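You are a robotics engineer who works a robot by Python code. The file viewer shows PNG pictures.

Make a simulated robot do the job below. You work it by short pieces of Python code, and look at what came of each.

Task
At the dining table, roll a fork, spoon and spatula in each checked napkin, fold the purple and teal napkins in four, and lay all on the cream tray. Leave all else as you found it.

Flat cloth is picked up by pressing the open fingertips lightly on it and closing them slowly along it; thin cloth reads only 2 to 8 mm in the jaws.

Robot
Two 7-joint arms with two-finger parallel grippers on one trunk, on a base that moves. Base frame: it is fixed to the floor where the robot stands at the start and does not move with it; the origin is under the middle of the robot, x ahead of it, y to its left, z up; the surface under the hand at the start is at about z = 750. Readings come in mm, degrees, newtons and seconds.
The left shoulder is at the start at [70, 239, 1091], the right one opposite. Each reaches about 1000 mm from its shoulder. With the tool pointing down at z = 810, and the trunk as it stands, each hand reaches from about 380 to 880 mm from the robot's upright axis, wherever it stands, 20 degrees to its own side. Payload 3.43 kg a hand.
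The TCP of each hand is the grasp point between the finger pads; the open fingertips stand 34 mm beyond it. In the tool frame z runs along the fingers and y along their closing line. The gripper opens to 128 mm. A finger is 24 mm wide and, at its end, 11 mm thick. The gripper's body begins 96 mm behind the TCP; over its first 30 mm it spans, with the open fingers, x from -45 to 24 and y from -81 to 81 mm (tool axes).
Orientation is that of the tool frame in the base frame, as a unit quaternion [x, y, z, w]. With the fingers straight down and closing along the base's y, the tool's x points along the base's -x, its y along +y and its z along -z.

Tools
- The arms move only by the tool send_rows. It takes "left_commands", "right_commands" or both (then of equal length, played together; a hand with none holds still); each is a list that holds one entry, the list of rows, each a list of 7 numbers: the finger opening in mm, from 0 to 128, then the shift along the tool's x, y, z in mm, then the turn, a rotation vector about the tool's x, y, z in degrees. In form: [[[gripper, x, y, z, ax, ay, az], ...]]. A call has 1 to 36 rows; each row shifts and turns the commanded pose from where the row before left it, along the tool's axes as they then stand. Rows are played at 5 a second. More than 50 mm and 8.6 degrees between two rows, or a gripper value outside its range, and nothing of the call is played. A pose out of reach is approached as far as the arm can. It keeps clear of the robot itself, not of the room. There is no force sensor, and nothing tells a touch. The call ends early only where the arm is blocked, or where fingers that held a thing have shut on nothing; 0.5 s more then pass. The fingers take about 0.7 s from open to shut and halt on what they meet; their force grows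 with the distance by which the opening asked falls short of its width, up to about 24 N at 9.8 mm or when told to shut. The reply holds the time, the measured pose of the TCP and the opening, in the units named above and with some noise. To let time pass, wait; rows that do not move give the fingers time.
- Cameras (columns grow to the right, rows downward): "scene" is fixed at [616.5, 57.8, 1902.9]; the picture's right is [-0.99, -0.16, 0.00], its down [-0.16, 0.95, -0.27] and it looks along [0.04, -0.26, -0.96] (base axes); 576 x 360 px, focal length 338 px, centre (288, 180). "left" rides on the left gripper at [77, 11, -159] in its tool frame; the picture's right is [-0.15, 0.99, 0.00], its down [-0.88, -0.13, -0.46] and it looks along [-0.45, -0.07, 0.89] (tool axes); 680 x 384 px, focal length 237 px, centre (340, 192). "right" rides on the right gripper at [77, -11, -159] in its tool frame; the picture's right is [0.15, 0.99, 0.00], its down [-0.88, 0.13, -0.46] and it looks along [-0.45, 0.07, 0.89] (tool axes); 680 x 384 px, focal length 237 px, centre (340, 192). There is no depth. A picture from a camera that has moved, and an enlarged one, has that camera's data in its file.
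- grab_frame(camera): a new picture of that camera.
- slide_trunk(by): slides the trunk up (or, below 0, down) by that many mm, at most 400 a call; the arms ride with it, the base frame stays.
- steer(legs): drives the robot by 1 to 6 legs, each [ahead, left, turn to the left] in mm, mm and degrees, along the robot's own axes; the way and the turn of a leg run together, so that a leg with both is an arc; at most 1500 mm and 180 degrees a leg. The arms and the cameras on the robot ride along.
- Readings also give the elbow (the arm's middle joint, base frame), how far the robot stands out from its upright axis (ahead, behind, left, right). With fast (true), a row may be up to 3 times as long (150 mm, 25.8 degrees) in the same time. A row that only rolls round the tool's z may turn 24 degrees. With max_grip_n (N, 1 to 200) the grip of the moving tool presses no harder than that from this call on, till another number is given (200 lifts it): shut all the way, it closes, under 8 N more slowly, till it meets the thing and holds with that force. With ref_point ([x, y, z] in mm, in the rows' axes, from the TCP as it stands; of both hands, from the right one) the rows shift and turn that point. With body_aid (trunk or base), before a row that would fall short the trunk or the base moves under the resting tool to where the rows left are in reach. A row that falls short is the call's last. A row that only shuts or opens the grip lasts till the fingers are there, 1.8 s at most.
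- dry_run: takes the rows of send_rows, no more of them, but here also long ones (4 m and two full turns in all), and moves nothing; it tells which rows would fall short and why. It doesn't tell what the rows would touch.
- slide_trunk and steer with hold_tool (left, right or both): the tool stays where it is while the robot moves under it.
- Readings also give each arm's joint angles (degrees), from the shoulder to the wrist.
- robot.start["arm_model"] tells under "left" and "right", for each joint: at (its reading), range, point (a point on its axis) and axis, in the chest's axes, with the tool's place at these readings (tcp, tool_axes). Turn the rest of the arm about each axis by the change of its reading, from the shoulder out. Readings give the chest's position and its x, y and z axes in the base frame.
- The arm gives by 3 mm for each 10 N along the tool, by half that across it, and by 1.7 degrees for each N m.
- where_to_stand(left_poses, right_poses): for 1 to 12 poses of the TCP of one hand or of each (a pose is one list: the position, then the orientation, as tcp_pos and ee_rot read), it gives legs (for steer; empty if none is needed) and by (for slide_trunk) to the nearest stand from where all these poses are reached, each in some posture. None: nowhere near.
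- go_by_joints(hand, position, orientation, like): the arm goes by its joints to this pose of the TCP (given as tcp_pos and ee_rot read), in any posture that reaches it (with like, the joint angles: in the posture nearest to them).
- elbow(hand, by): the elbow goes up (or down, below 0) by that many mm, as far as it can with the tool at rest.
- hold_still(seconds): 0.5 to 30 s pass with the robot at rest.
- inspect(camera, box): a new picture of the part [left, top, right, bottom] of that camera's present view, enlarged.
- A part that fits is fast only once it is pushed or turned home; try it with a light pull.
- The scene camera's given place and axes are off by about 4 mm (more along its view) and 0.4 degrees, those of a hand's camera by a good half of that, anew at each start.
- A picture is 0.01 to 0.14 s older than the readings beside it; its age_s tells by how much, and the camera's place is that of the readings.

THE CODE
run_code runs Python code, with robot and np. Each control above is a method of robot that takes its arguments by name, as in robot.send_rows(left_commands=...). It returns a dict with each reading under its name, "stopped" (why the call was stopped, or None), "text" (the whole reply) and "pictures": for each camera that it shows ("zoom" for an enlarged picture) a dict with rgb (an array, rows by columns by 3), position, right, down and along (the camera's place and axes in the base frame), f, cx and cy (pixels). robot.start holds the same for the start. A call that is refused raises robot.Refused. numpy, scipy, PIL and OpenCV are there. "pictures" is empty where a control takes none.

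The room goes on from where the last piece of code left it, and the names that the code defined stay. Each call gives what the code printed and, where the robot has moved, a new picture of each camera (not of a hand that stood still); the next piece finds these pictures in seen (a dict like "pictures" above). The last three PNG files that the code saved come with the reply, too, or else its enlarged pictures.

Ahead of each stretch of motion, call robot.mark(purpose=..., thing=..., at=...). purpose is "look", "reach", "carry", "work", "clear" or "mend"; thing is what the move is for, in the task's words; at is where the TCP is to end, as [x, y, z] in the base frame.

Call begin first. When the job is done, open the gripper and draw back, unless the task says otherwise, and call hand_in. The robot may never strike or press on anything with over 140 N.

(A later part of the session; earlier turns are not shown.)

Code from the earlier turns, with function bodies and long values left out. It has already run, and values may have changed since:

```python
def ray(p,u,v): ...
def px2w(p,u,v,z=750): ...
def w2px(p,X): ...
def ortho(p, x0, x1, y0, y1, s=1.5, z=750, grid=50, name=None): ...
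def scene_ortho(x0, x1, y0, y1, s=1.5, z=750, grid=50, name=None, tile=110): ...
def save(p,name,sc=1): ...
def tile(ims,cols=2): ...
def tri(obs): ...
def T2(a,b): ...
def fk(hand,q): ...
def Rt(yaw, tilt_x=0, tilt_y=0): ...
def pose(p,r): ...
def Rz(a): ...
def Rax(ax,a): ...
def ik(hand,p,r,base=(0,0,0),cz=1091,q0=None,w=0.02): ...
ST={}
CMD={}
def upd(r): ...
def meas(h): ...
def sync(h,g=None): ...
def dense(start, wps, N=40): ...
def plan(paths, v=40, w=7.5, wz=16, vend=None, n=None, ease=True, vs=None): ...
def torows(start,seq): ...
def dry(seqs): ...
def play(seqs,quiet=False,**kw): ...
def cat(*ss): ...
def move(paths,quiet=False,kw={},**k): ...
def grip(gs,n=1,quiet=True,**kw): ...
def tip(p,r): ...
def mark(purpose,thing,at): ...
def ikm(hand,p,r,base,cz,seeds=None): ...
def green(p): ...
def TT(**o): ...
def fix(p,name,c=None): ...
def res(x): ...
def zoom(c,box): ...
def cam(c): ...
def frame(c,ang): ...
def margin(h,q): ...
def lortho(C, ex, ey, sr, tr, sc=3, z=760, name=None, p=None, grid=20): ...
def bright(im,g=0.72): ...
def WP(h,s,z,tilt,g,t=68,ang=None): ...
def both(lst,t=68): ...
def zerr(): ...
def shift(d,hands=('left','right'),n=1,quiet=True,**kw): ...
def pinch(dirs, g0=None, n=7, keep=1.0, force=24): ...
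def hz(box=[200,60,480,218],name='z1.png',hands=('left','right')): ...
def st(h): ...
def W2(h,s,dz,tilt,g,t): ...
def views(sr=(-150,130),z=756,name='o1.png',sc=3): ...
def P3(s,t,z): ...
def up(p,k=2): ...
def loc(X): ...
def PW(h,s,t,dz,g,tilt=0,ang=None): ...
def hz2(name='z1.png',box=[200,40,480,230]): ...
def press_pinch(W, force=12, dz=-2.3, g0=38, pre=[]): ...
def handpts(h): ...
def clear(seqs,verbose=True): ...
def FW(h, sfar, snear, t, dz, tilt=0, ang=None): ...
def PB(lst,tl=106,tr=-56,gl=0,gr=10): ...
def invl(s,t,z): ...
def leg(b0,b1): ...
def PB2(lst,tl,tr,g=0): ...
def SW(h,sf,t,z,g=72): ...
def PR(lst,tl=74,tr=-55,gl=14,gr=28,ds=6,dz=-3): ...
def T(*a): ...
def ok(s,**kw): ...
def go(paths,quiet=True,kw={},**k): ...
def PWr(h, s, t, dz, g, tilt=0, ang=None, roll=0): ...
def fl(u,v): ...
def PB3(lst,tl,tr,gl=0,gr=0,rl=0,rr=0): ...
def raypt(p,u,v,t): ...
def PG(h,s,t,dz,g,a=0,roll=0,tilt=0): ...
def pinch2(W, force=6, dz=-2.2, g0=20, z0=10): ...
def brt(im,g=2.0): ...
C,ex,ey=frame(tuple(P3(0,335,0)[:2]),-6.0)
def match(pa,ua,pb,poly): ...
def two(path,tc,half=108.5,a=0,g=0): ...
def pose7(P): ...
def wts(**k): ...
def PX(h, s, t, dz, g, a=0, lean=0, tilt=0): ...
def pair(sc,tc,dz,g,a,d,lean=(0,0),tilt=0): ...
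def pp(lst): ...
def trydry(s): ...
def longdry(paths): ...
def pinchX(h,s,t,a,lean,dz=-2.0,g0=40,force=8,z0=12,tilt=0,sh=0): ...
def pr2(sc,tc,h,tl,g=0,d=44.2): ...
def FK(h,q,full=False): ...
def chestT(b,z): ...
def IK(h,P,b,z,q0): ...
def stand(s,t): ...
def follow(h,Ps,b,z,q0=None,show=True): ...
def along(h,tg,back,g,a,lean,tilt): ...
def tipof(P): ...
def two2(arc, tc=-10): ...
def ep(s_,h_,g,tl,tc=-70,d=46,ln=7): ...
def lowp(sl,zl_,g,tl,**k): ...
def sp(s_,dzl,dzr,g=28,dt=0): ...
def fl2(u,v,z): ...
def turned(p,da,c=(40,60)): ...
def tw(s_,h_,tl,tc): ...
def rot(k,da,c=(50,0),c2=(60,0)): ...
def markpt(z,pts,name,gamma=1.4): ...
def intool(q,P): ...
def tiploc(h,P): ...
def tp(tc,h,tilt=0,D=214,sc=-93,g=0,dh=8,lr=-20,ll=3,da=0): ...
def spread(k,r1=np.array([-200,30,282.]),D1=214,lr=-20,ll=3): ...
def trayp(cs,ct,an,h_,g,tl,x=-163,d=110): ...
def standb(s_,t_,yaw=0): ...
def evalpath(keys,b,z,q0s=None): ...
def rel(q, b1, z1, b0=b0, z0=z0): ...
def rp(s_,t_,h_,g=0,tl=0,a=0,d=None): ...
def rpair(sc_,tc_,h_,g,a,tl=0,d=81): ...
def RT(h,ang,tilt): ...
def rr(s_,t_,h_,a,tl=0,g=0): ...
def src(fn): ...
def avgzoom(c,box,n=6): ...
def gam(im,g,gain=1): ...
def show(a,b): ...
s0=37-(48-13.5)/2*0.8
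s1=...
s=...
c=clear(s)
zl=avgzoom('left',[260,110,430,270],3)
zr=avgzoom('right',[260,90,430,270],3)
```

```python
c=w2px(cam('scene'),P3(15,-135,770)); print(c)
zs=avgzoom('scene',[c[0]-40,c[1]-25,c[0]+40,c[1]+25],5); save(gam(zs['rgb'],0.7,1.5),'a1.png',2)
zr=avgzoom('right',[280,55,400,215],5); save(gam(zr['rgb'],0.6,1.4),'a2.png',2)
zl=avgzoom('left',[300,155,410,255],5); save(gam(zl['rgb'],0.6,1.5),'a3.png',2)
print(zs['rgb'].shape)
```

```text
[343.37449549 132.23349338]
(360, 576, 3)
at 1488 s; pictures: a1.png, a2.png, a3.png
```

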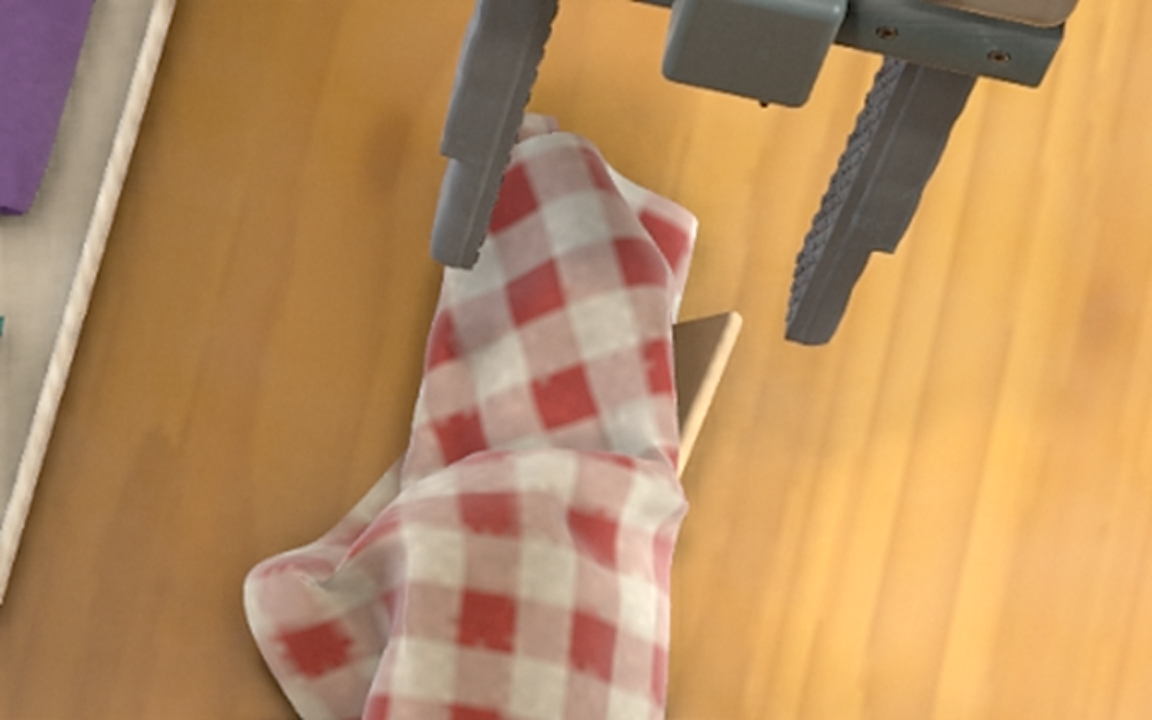

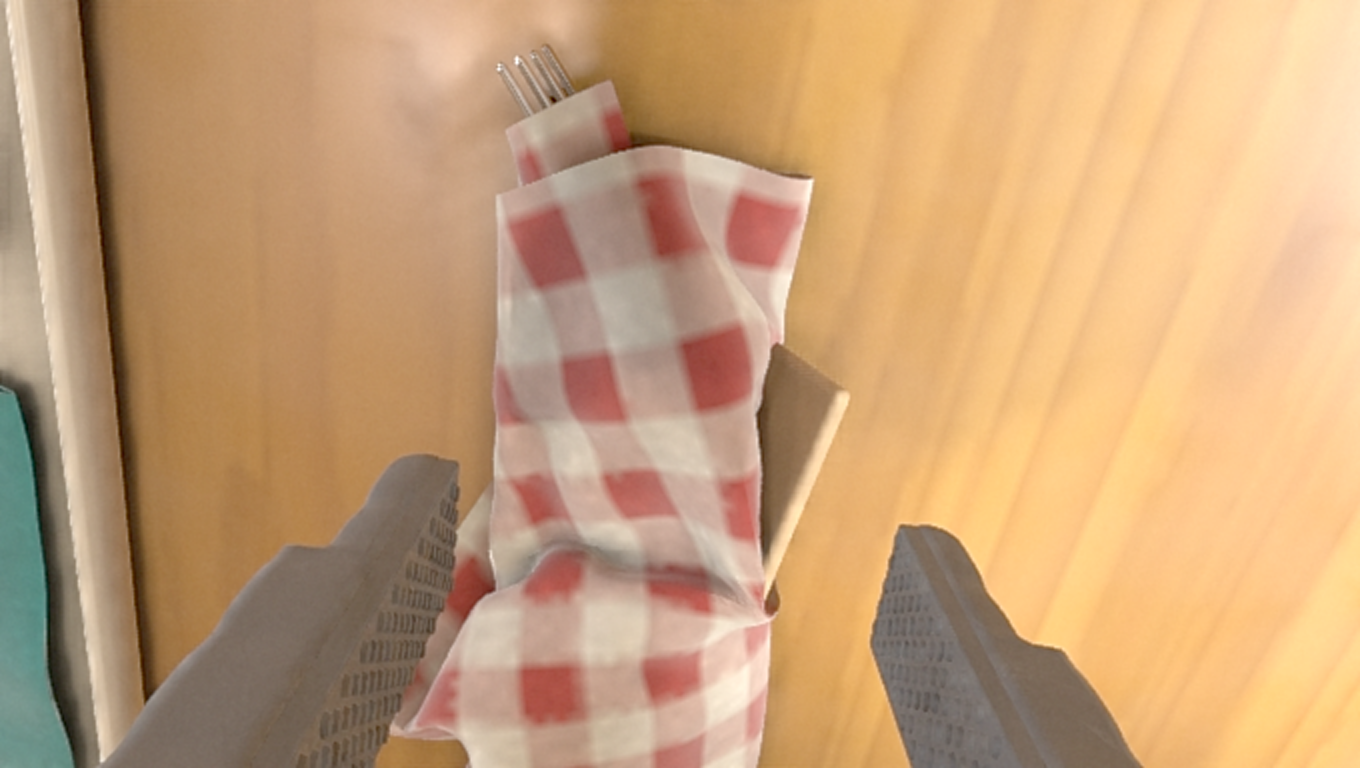

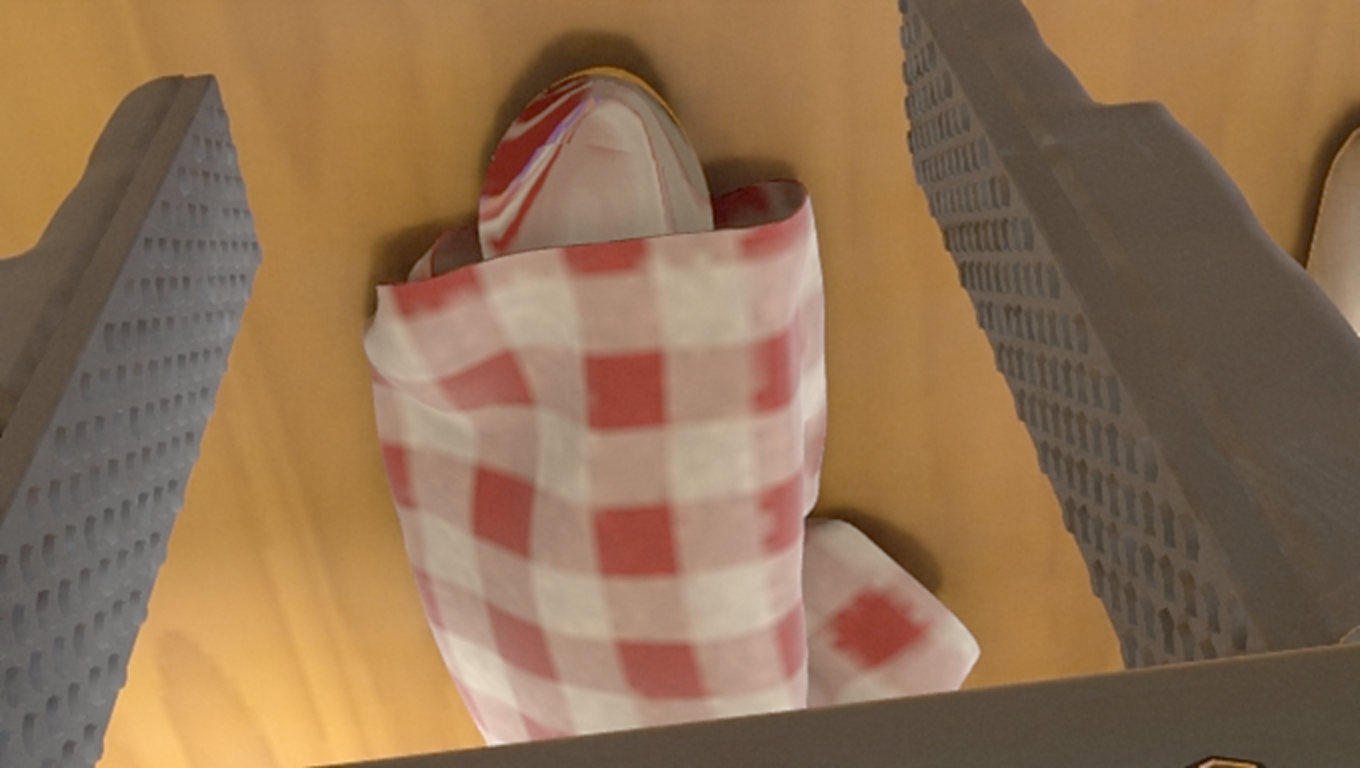

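```python
def TT(n,a,b,p=zs,q=None): 
    print(n,end=' '); return T((p,a[0]/2,a[1]/2),(q or zr,b[0]/2,b[1]/2))
TT('blade corner',(737,315),(846,395))
TT('cloth near right corner',(696,220),(812,178))
TT('red sq A',(565,400),(640,495))
TT('red sq B',(535,290),(593,388))
TT('red sq C (near)',(640,262),(718,368))
TT('red sq D',(488,512),(555,578))
TT('red sq E',(485,620),(550,692))
TT('red sq F',(595,535),(680,595))
TT('red sq G',(595,645),(672,678))
TT('crease near',(686,505),(776,610))
TT('lump',(246,590),(392,732))
TT('red corner sq',(672,228),(763,228))
for z_ in (755,765,775): print('tines',z_,loc(px2w(zr,522/2,55/2,z_)),'inner end',loc(px2w(zr,560/2,105/2,z_)))
for z_ in (758,): print('spoon tip',loc(px2w(zl,603/2,68/2,z_)))
# blade edges: direction along top edge and end edge
for z_ in (760,770,778): print(z_,'scene end edge in',loc(px2w(zs,675/2,326/2,z_)),'right',loc(px2w(zr,778/2,346/2,z_)),' long edge',loc(px2w(zs,682/2,470/2,z_)),loc(px2w(zr,768/2,585/2,z_)))
```

```text
blade corner [ -19.8 -155.4   26.1] [0.3 0.3]
cloth near right corner [  -5.7 -190.5    1.9] [0. 0.]
red sq A [  17.4 -122.9   22.8] [0.5 0.5]
red sq B [  31.4 -147.6   28. ] [0.2 0.2]
red sq C (near) [   7.7 -158.9   34.3] [0. 0.]
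red sq D [ 31.4 -92.3  14.1] [2.9 2.9]
red sq E [ 27.1 -61.9  19.3] [4.2 4.2]
red sq F [  2.3 -93.3  13.5] [1.3 1.3]
red sq G [ -2.5 -65.9  10.1] [3.2 3.2]
crease near [ -18.  -101.6   26.4] [0.1 0.1]
lump [ 75.4 -49.   28. ] [6.8 6.8]
red corner sq [   1.6 -181.3   12.1] [1.2 1.2]
tines 755 [  55.  -202.3    5. ] inner end [  46.7 -194.9    5. ]
tines 765 [  53.8 -203.7   15. ] inner end [  45.9 -196.7   15. ]
tines 775 [  52.6 -205.2   25. ] inner end [  45.  -198.4   25. ]
spoon tip [22.  86.4  8. ]
760 scene end edge in [  -6.3 -156.    10. ] right [  -6.  -157.4   10. ]  long edge [ -16.5 -117.9   10. ] [-17.4 -98.4  10. ]
770 scene end edge in [  -5.6 -151.2   20. ] right [  -4.7 -160.7   20. ]  long edge [ -15.7 -113.4   20. ] [ -15.7 -104.1   20. ]
778 scene end edge in [  -5.  -147.3   28. ] right [  -3.7 -163.4   28. ]  long edge [ -15.  -109.8   28. ] [ -14.2 -108.8   28. ]
at 1488 s; pictures: none, as the robot has not moved
```

```python
s=plan({'right':[PX('right',14,-170,68,80,2,25),PX('right',16,-195,52,90,0,48)]},v=30); ok(s); c=clear(s)
mark('mend','spatula',s['right'][-1][0])
play(s,quiet=True); print(zerr())
zr=avgzoom('right',[270,110,410,230],5); save(gam(zr['rgb'],0.6,1.5),'a2.png',2)
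print(loc(zr['position']))
```

```text
{'right': {'pot': 287, 'leaves': 299, 'body_z': 91}}
{'left': (np.float64(825.5), np.float64(0.0)), 'right': (np.float64(789.2), np.float64(0.2))}
[  25.9 -385.2  120.7]
at 1491 s; pictures: scene, right, a2.png
```

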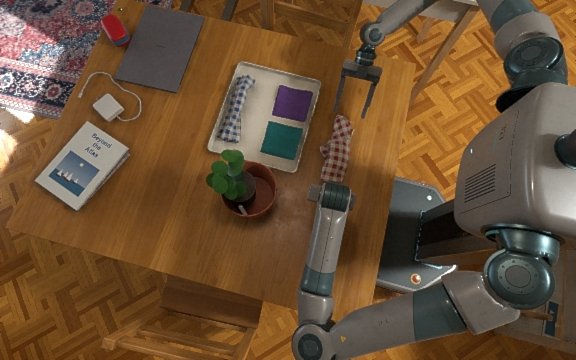

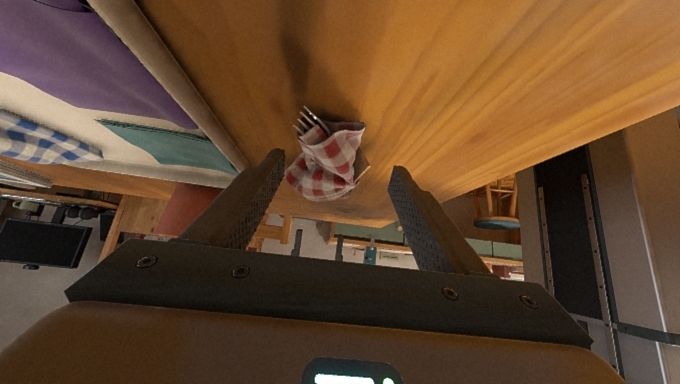

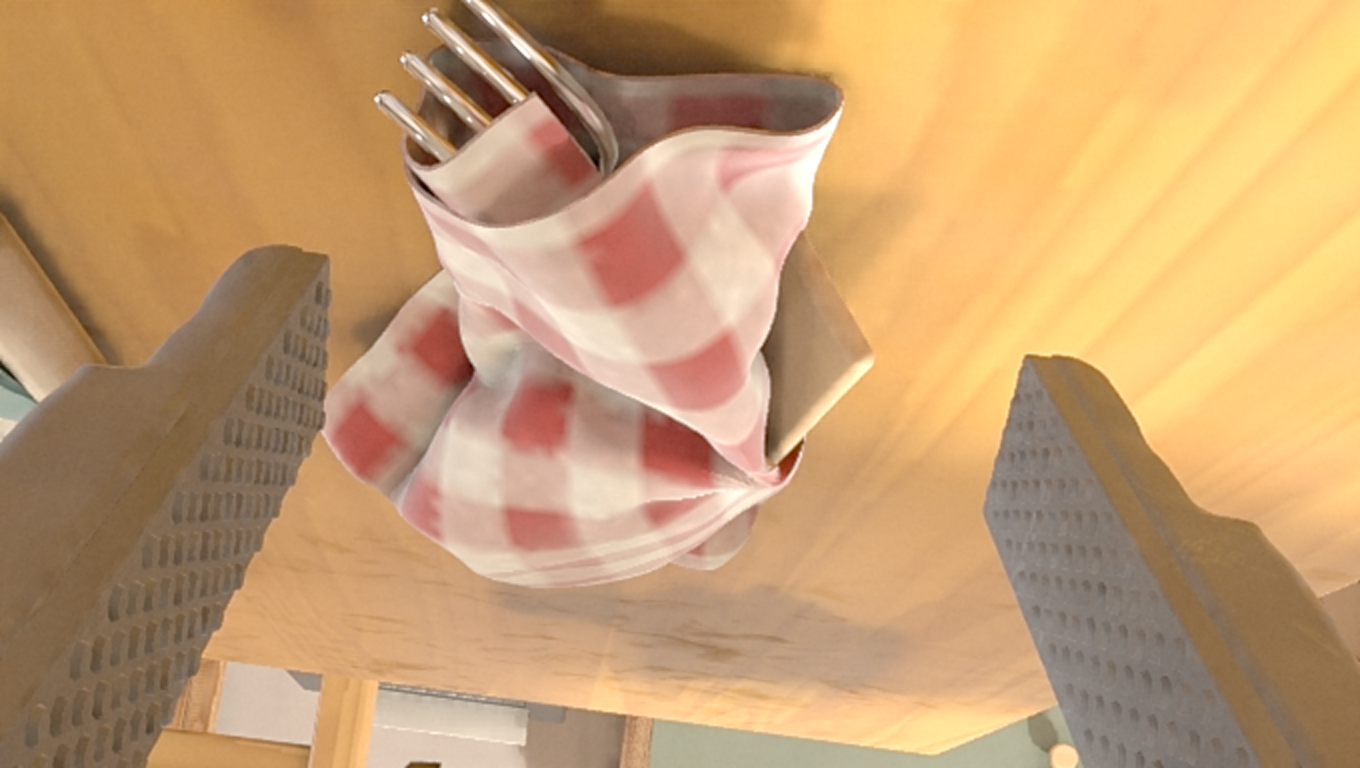

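```python
zr2=avgzoom('right',[280,95,380,205],8); im=gam(zr2['rgb'],0.5,1.8)[::-1,::-1].copy(); save(im,'a2.png',2)
zr3=avgzoom('right',[288,100,372,150],8); im=gam(zr3['rgb'],0.45,2.2)[::-1,::-1].copy(); save(im,'a3.png',2)
```

```text
at 1491 s; pictures: a2.png, a3.png
```

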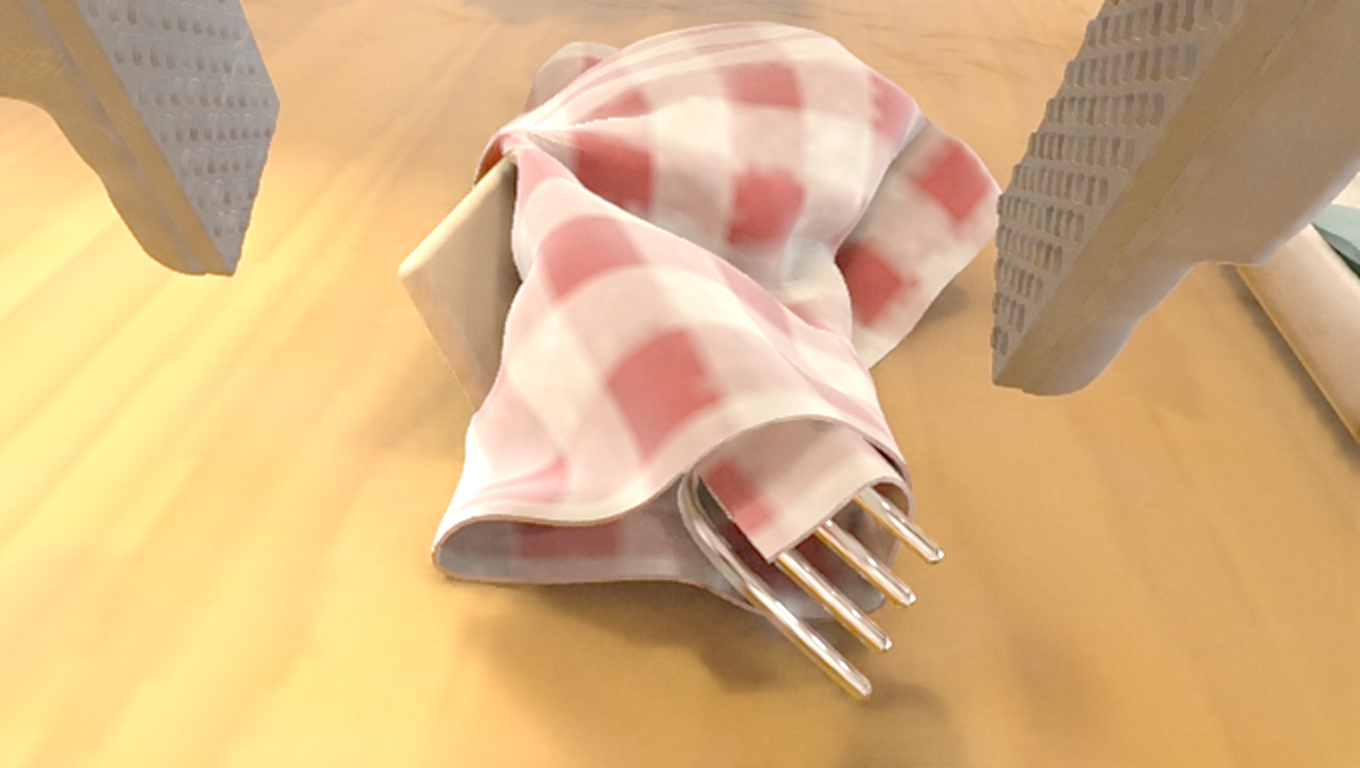

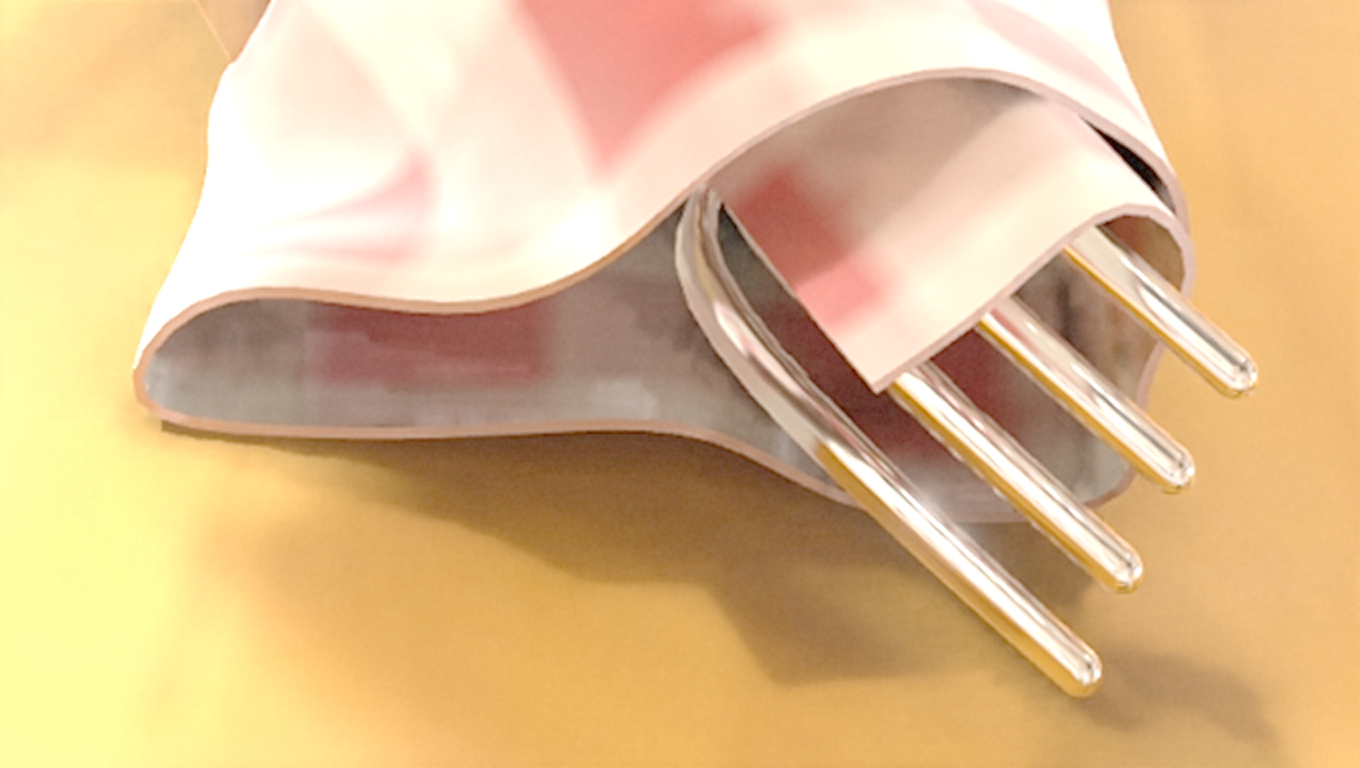

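```python
s=plan({'right':[PX('right',22,-184,46,84,0,22),PX('right',27.5,-175,26,80,0,4),PX('right',27.5,-172,9,80,0,0),PX('right',27.5,-165,8,80,0,0),PX('right',28,-145,8,80,0,0)]},vs=[30,24,12,6,5]); ok(s); c=clear(s)
mark('mend','spatula',s['right'][-1][0])
play(s,quiet=True); print(zerr())
zr=avgzoom('right',[270,60,430,260],3); save(gam(zr['rgb'],0.6,1.5),'a2.png',2)
lortho(C,ex,ey,(-60,110),(-240,140),sc=3.5,z=770,name='a3.png')
```

```text
{'right': {'pot': 243, 'leaves': 268, 'body_z': 105}}
{'left': (np.float64(825.4), np.float64(-0.1)), 'right': (np.float64(756.4), np.float64(0.2))}
at 1495 s; pictures: scene, right, a2.png, a3.png
```

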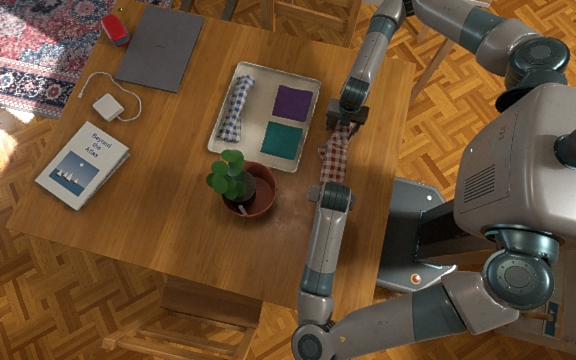

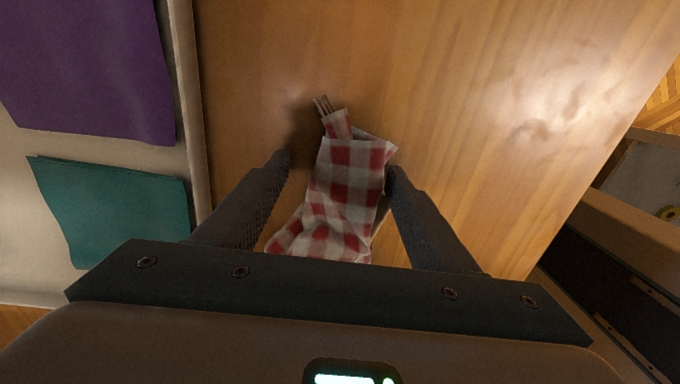

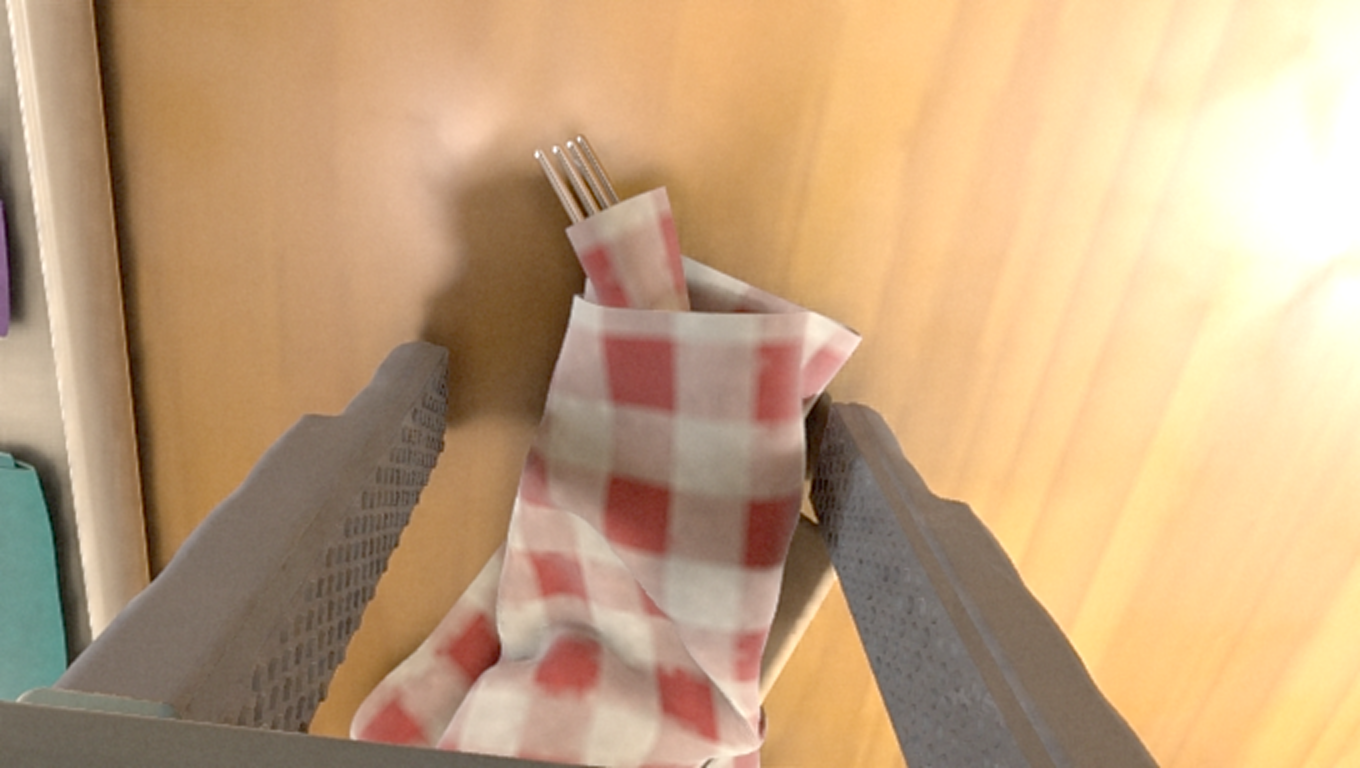

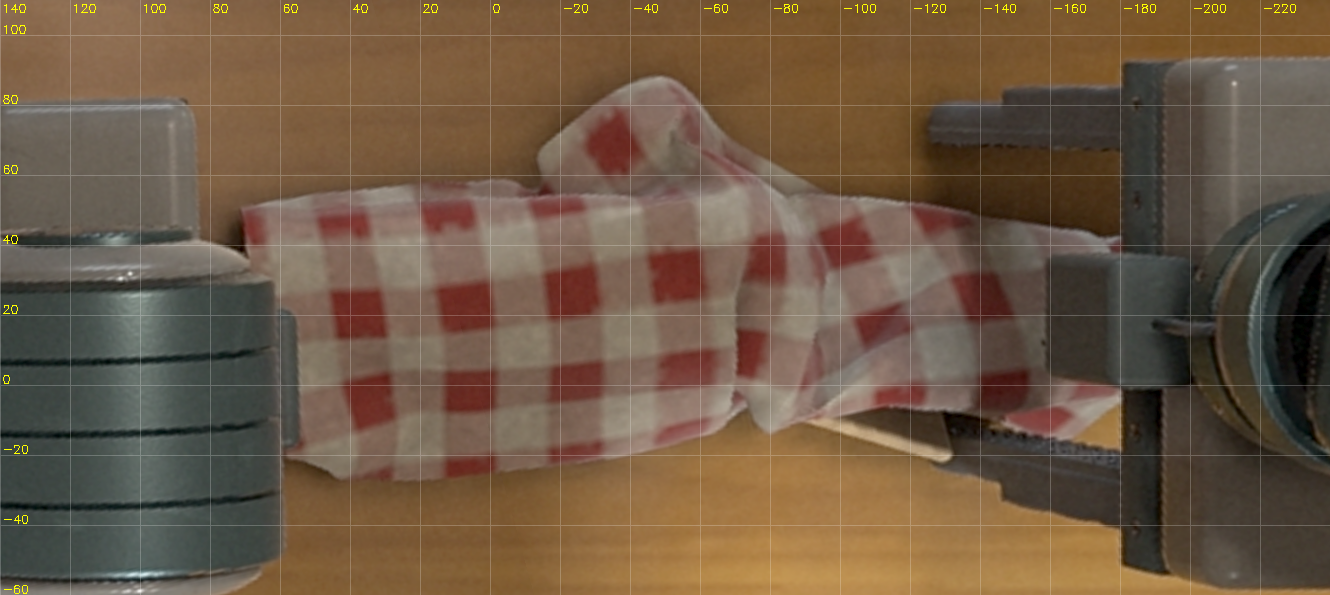

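```python
c=w2px(cam('scene'),P3(15,-110,770))
zs=avgzoom('scene',[c[0]-32,c[1]-20,c[0]+32,c[1]+20],5); save(gam(zs['rgb'],0.7,1.5),'a1.png',2)
zr=avgzoom('right',[290,130,410,262],5); save(gam(zr['rgb'],0.55,1.6),'a2.png',2)
```

```text
at 1495 s; pictures: a1.png, a2.png
```

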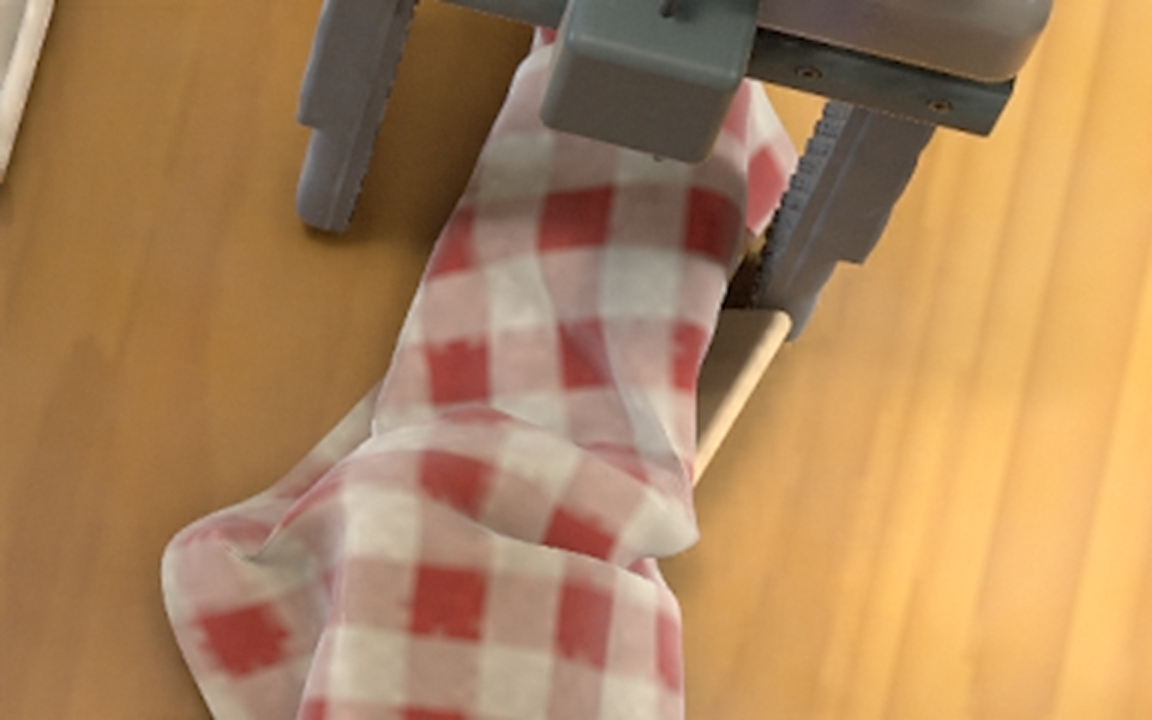

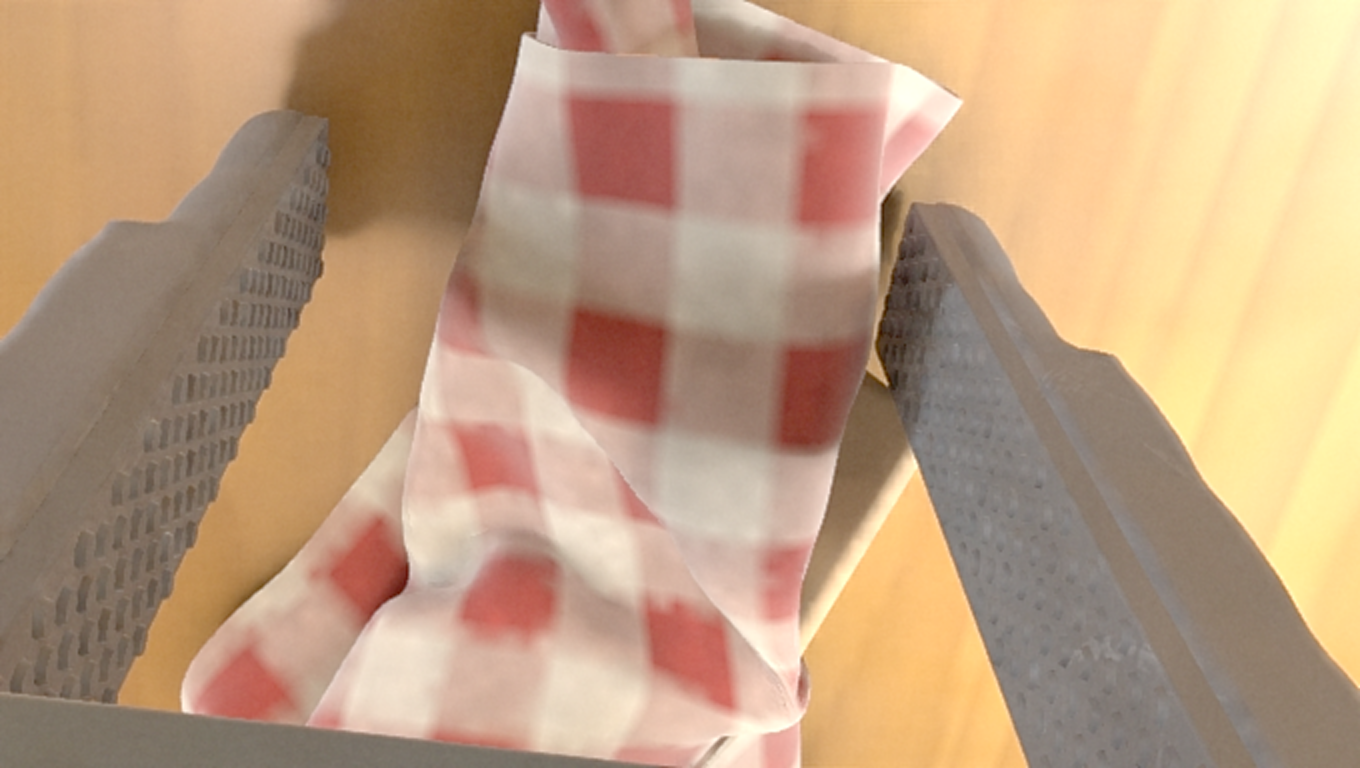

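```python
def TT(n,a,b): 
    print(n,end=' '); return T((zs,a[0]/2,a[1]/2),(zr,b[0]/2,b[1]/2))
TT('sq1 inner corner',(685,250),(780,445))
TT('sq1 outer corner',(690,190),(788,343))
TT('sq2 a',(607,250),(660,423))
TT('sq2 b',(617,187),(668,328))
TT('sq2 c',(540,250),(565,398))
TT('sq3 a',(672,327),(768,552))
TT('sq3 b',(675,388),(764,615))
TT('sq4',(460,372),(495,458))
TT('crease near',(697,543),(808,700))
for z_ in (770,776,782): print(z_,'blade corner',loc(px2w(zs,788/2,315/2,z_)),'in',loc(px2w(zs,720/2,310/2,z_)),'edge',loc(px2w(zs,697/2,475/2,z_)),loc(px2w(zr,805/2,645/2,z_)))
```

```text
sq1 inner corner [   3.7 -130.1   40.6] [0. 0.]
sq1 outer corner [   5.4 -143.9   38.6] [0.1 0.1]
sq2 a [  18.8 -128.3   35.7] [0.4 0.4]
sq2 b [  20.  -142.2   35.4] [0.5 0.5]
sq2 c [  31.6 -127.2   30.4] [0.5 0.5]
sq3 a [   2.3 -113.3   40.7] [0.4 0.4]
sq3 b [  -0.5 -101.5   38.9] [0.4 0.4]
sq4 [  40.4 -105.3   12.6] [0.4 0.4]
crease near [-13.3 -76.4  25.7] [0.2 0.2]
770 blade corner [ -20.7 -131.4   20. ] in [  -7.2 -128.9   20. ] edge [-10.5 -92.9  20. ] [-12.3 -82.7  20. ]
776 blade corner [ -20.2 -128.6   26. ] in [  -6.8 -126.1   26. ] edge [-10.  -90.3  26. ] [-10.6 -87.3  26. ]
782 blade corner [ -19.6 -125.8   32. ] in [  -6.3 -123.3   32. ] edge [ -9.6 -87.7  32. ] [ -8.9 -91.9  32. ]
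at 1495 s; pictures: none, as the robot has not moved
```

```python
zl=avgzoom('left',[300,145,410,255],5); save(gam(zl['rgb'],0.6,1.5),'a3.png',2)
lortho(C,ex,ey,(-50,100),(-40,130),sc=5,z=758,name='a2.png',p=cam('left'),grid=10)
```

```text
at 1495 s; pictures: a3.png, a2.png
```

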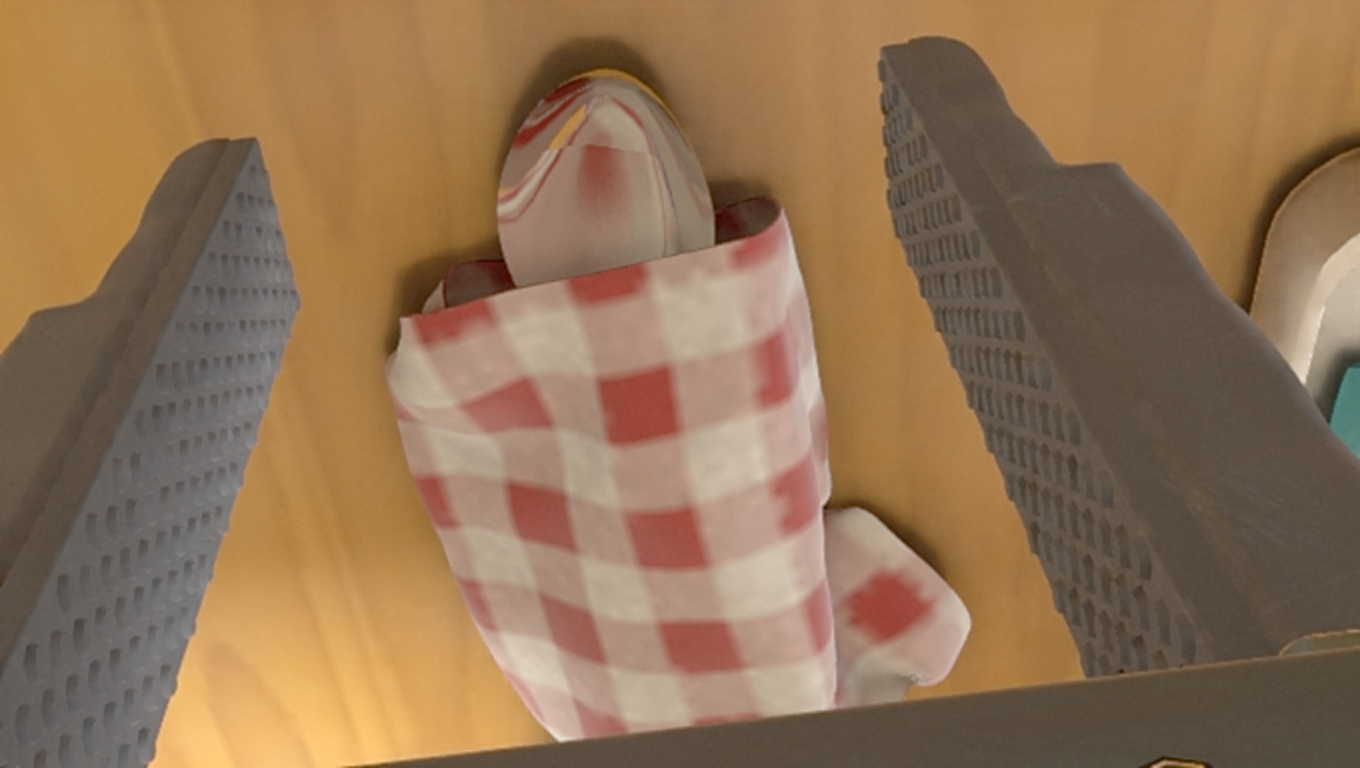

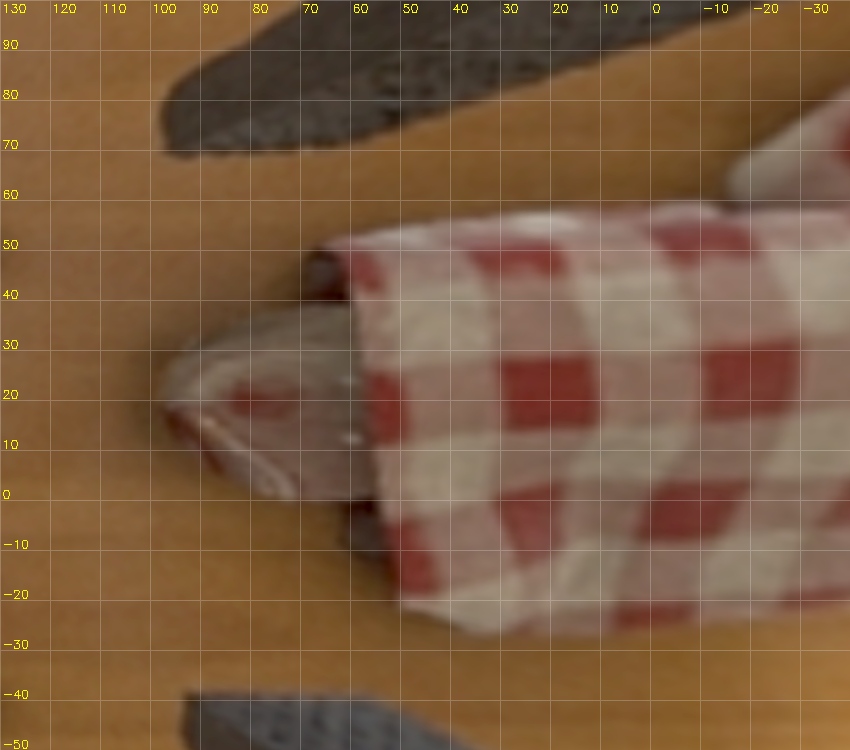

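```python
aB=-14.5; tB=43
dn=np.array([np.sin(np.radians(tB))*np.cos(np.radians(aB)),np.sin(np.radians(tB))*np.sin(np.radians(aB)),-np.cos(np.radians(tB))])
E=np.array([-18,-124,24.5+1.8])
def bl(k,g): q=E+dn*k; return PX('right',q[0],q[1],q[2],g,aB,0,tB)
Rp=[PX('right',27,-151,16,80,0,0),PX('right',18,-150,52,66,-3,0,8),PX('right',-22,-132,62,30,-10,0,30),bl(-16,16)]
Lp=[PX('left',19,112,62,70,1,10),PX('left',20,95,42,62,0,5),PX('left',20,86,24,56,-2,2),PX('left',20,84,14,54,-2,0)]
s=plan({'left':Lp,'right':Rp},vs=[12,26,26,16]); ok(s); c=clear(s)
print(loc(tipof(bl(0,16))), bl(0,16)[1].apply([0,0,1])@np.c_[ex,ey,[0,0,1]], dn)
mark('mend','spatula and spoon',s['right'][-1][0])
play(s,quiet=True); print(zerr())
zr=avgzoom('right',[280,110,400,230],3); save(gam(zr['rgb'],0.55,1.6),'a2.png',2)
zl=avgzoom('left',[270,130,420,260],3); save(gam(zl['rgb'],0.6,1.5),'a3.png',2)
```

```text
right hand would fall short: row 6, 7, 8, 9 (row 6: joint 4 at its end (1 is at the shoulder); short by 13.0 mm and 4.0 degrees; the last pose is in reach with the trunk moved by 50.0 mm; with body_aid the robot looks for a place from which the rows are in reach)
Traceback (most recent call last):
  File "code480", line 7, in <module>
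    s=plan({'left':Lp,'right':Rp},vs=[12,26,26,16]); ok(s); c=clear(s)
                                                     ~~^^^
  File "code149", line 5, in ok
    if 'short' in t or 'every row is in reach' not in t: print(t); raise RuntimeError('not in reach')
                                                                   ^^^^^^^^^^^^^^^^^^^^^^^^^^^^^^^^^^
RuntimeError: not in reach
at 1495 s; pictures: scene
```

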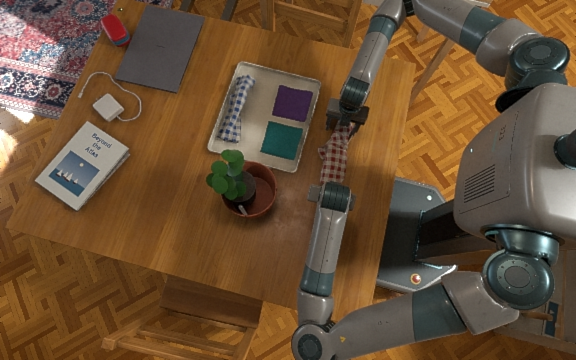

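```python
tc_=-62
def two(s_,h_,tl,d=125,g=0,ln=0): return pair(s_,tc_,h_,g,0,d,(ln,ln),tl)
K=[{'left':PX('left',20,84,1,50,0),'right':bl(0,16)},
   {'left':PX('left',60,250,20,50,0),'right':PX('right',-50,-240,30,0,aB,0,tB)},
   {'left':PX('left',100,270,1,50,0),'right':PX('right',-60,-300,5,0,0,0,70)},
   {'left':PX('left',20,60,15,50,0),'right':PX('right',50,-205,1,30,-12)},
   {'left':PX('left',20,60,15,50,0),'right':PX('right',95,-400,10,30,-12)},
   two(20,15,0),two(60,210,0),two(100,190,0),two(-80,10,0),two(20,0,0),two(-80,60,20),two(-175,10,30),two(-175,0,0),
   two(100,0,0),two(40,48,20),two(-25,19,42),two(-170,0,0),two(-60,130,-15),two(60,70,-30),two(100,12,-40)]
for bs_ in (-540,-580,-620,-660):
    for z_ in (1130,1230,1290):
        w_,o_=evalpath(K,standb(bs_,-60,0),z_)
        print(bs_,z_,round(w_,1),[(h,i,e) for h in o_ for i,e in enumerate(o_[h][0]) if e>1.5])
```

```text
-540 1130 81.3 [('left', 10, np.float64(3.7)), ('left', 11, np.float64(80.2)), ('right', 1, np.float64(22.6)), ('right', 2, np.float64(3.6)), ('right', 10, np.float64(4.8)), ('right', 11, np.float64(81.3))]
-540 1230 21.4 [('left', 11, np.float64(21.4)), ('left', 19, np.float64(20.8)), ('right', 11, np.float64(20.4)), ('right', 19, np.float64(21.3))]
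-540 1290 38.5 [('left', 19, np.float64(37.8)), ('right', 19, np.float64(38.5))]
-580 1130 56.2 [('left', 11, np.float64(55.5)), ('left', 19, np.float64(30.9)), ('right', 11, np.float64(56.2)), ('right', 19, np.float64(30.9))]
-580 1230 51.3 [('left', 19, np.float64(50.8)), ('right', 19, np.float64(51.3))]
-580 1290 67.5 [('left', 19, np.float64(66.8)), ('right', 19, np.float64(67.5))]
-620 1130 62.5 [('left', 11, np.float64(28.1)), ('left', 19, np.float64(62.4)), ('right', 11, np.float64(28.5)), ('right', 19, np.float64(62.5))]
-620 1230 81.4 [('left', 18, np.float64(2.9)), ('left', 19, np.float64(80.9)), ('right', 18, np.float64(3.1)), ('right', 19, np.float64(81.4))]
-620 1290 96.6 [('left', 18, np.float64(15.4)), ('left', 19, np.float64(96.0)), ('right', 18, np.float64(15.8)), ('right', 19, np.float64(96.6))]
-660 1130 94.0 [('left', 18, np.float64(21.6)), ('left', 19, np.float64(93.9)), ('right', 18, np.float64(21.3)), ('right', 19, np.float64(94.0))]
-660 1230 111.5 [('left', 18, np.float64(33.6)), ('left', 19, np.float64(111.1)), ('right', 18, np.float64(33.8)), ('right', 19, np.float64(111.5))]
-660 1290 126.0 [('left', 18, np.float64(45.3)), ('left', 19, np.float64(125.3)), ('right', 18, np.float64(45.7)), ('right', 19, np.float64(126.0))]
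at 1495 s; pictures: none, as the robot has not moved
```

```python
s=plan({'right':[PX('right',27,-151,16,80,0,0),PX('right',16,-150,56,64,-3,0,4)]},vs=[12,26]); ok(s)
mark('mend','spatula',bl(-16,16)[0])
play(s,quiet=True)
bW=standb(-575,-60,0)
r=robot.steer(legs=[leg(ST['robot x, y, heading'],bW)],hold_tool='both'); upd(r); print(r['stopped'],ST['robot x, y, heading'],bW,ST['chest position']); sync('left',76); sync('right',64)
print(loc(tipof(CMD['left'])),loc(tipof(CMD['right'])))
Rp=[PX('right',-8,-140,64,40,-8,0,22),PX('right',-34,-124,52,20,-13,0,38),bl(-16,16)]
Lp=[PX('left',19,102,52,66,1,8),PX('left',20,88,28,58,-2,2),PX('left',20,84,14,54,-2,0)]
s=plan({'left':Lp,'right':Rp},vs=[26,24,14]); ok(s); c=clear(s)
print(loc(tipof(bl(0,16))), bl(0,16)[1].apply([0,0,1])@np.c_[ex,ey,[0,0,1]], dn)
play(s,quiet=True); print(zerr())
zr=avgzoom('right',[280,110,400,230],3); save(gam(zr['rgb'],0.55,1.6),'a2.png',2)
zl=avgzoom('left',[270,130,420,260],3); save(gam(zl['rgb'],0.6,1.5),'a3.png',2)
c=w2px(cam('scene'),P3(0,-110,770))
zs=avgzoom('scene',[c[0]-32,c[1]-20,c[0]+32,c[1]+20],3); save(gam(zs['rgb'],0.7,1.5),'a1.png',2)
```

```text
None [-81.3, -329.2, -6.0] [np.float64(-81.8957055116171), np.float64(-330.01356860408754), -6.0] [-76.6, -330.0, 1229.9]
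[ 18.  128.6  75.7] [  16.5 -146.5   54.5]
{'left': {'pot': 89, 'leaves': 159, 'body_z': 146}, 'right': {'pot': 277, 'leaves': 295, 'body_z': 74}}
[ -18.  -124.    24.5] [ 0.6602751  -0.17075875 -0.7313537 ] [ 0.6602751  -0.17075875 -0.7313537 ]
{'left': (np.float64(765.7), np.float64(0.2)), 'right': (np.float64(777.3), np.float64(0.2))}
at 1504 s; pictures: scene, right, left, a2.png, a3.png, a1.png
```

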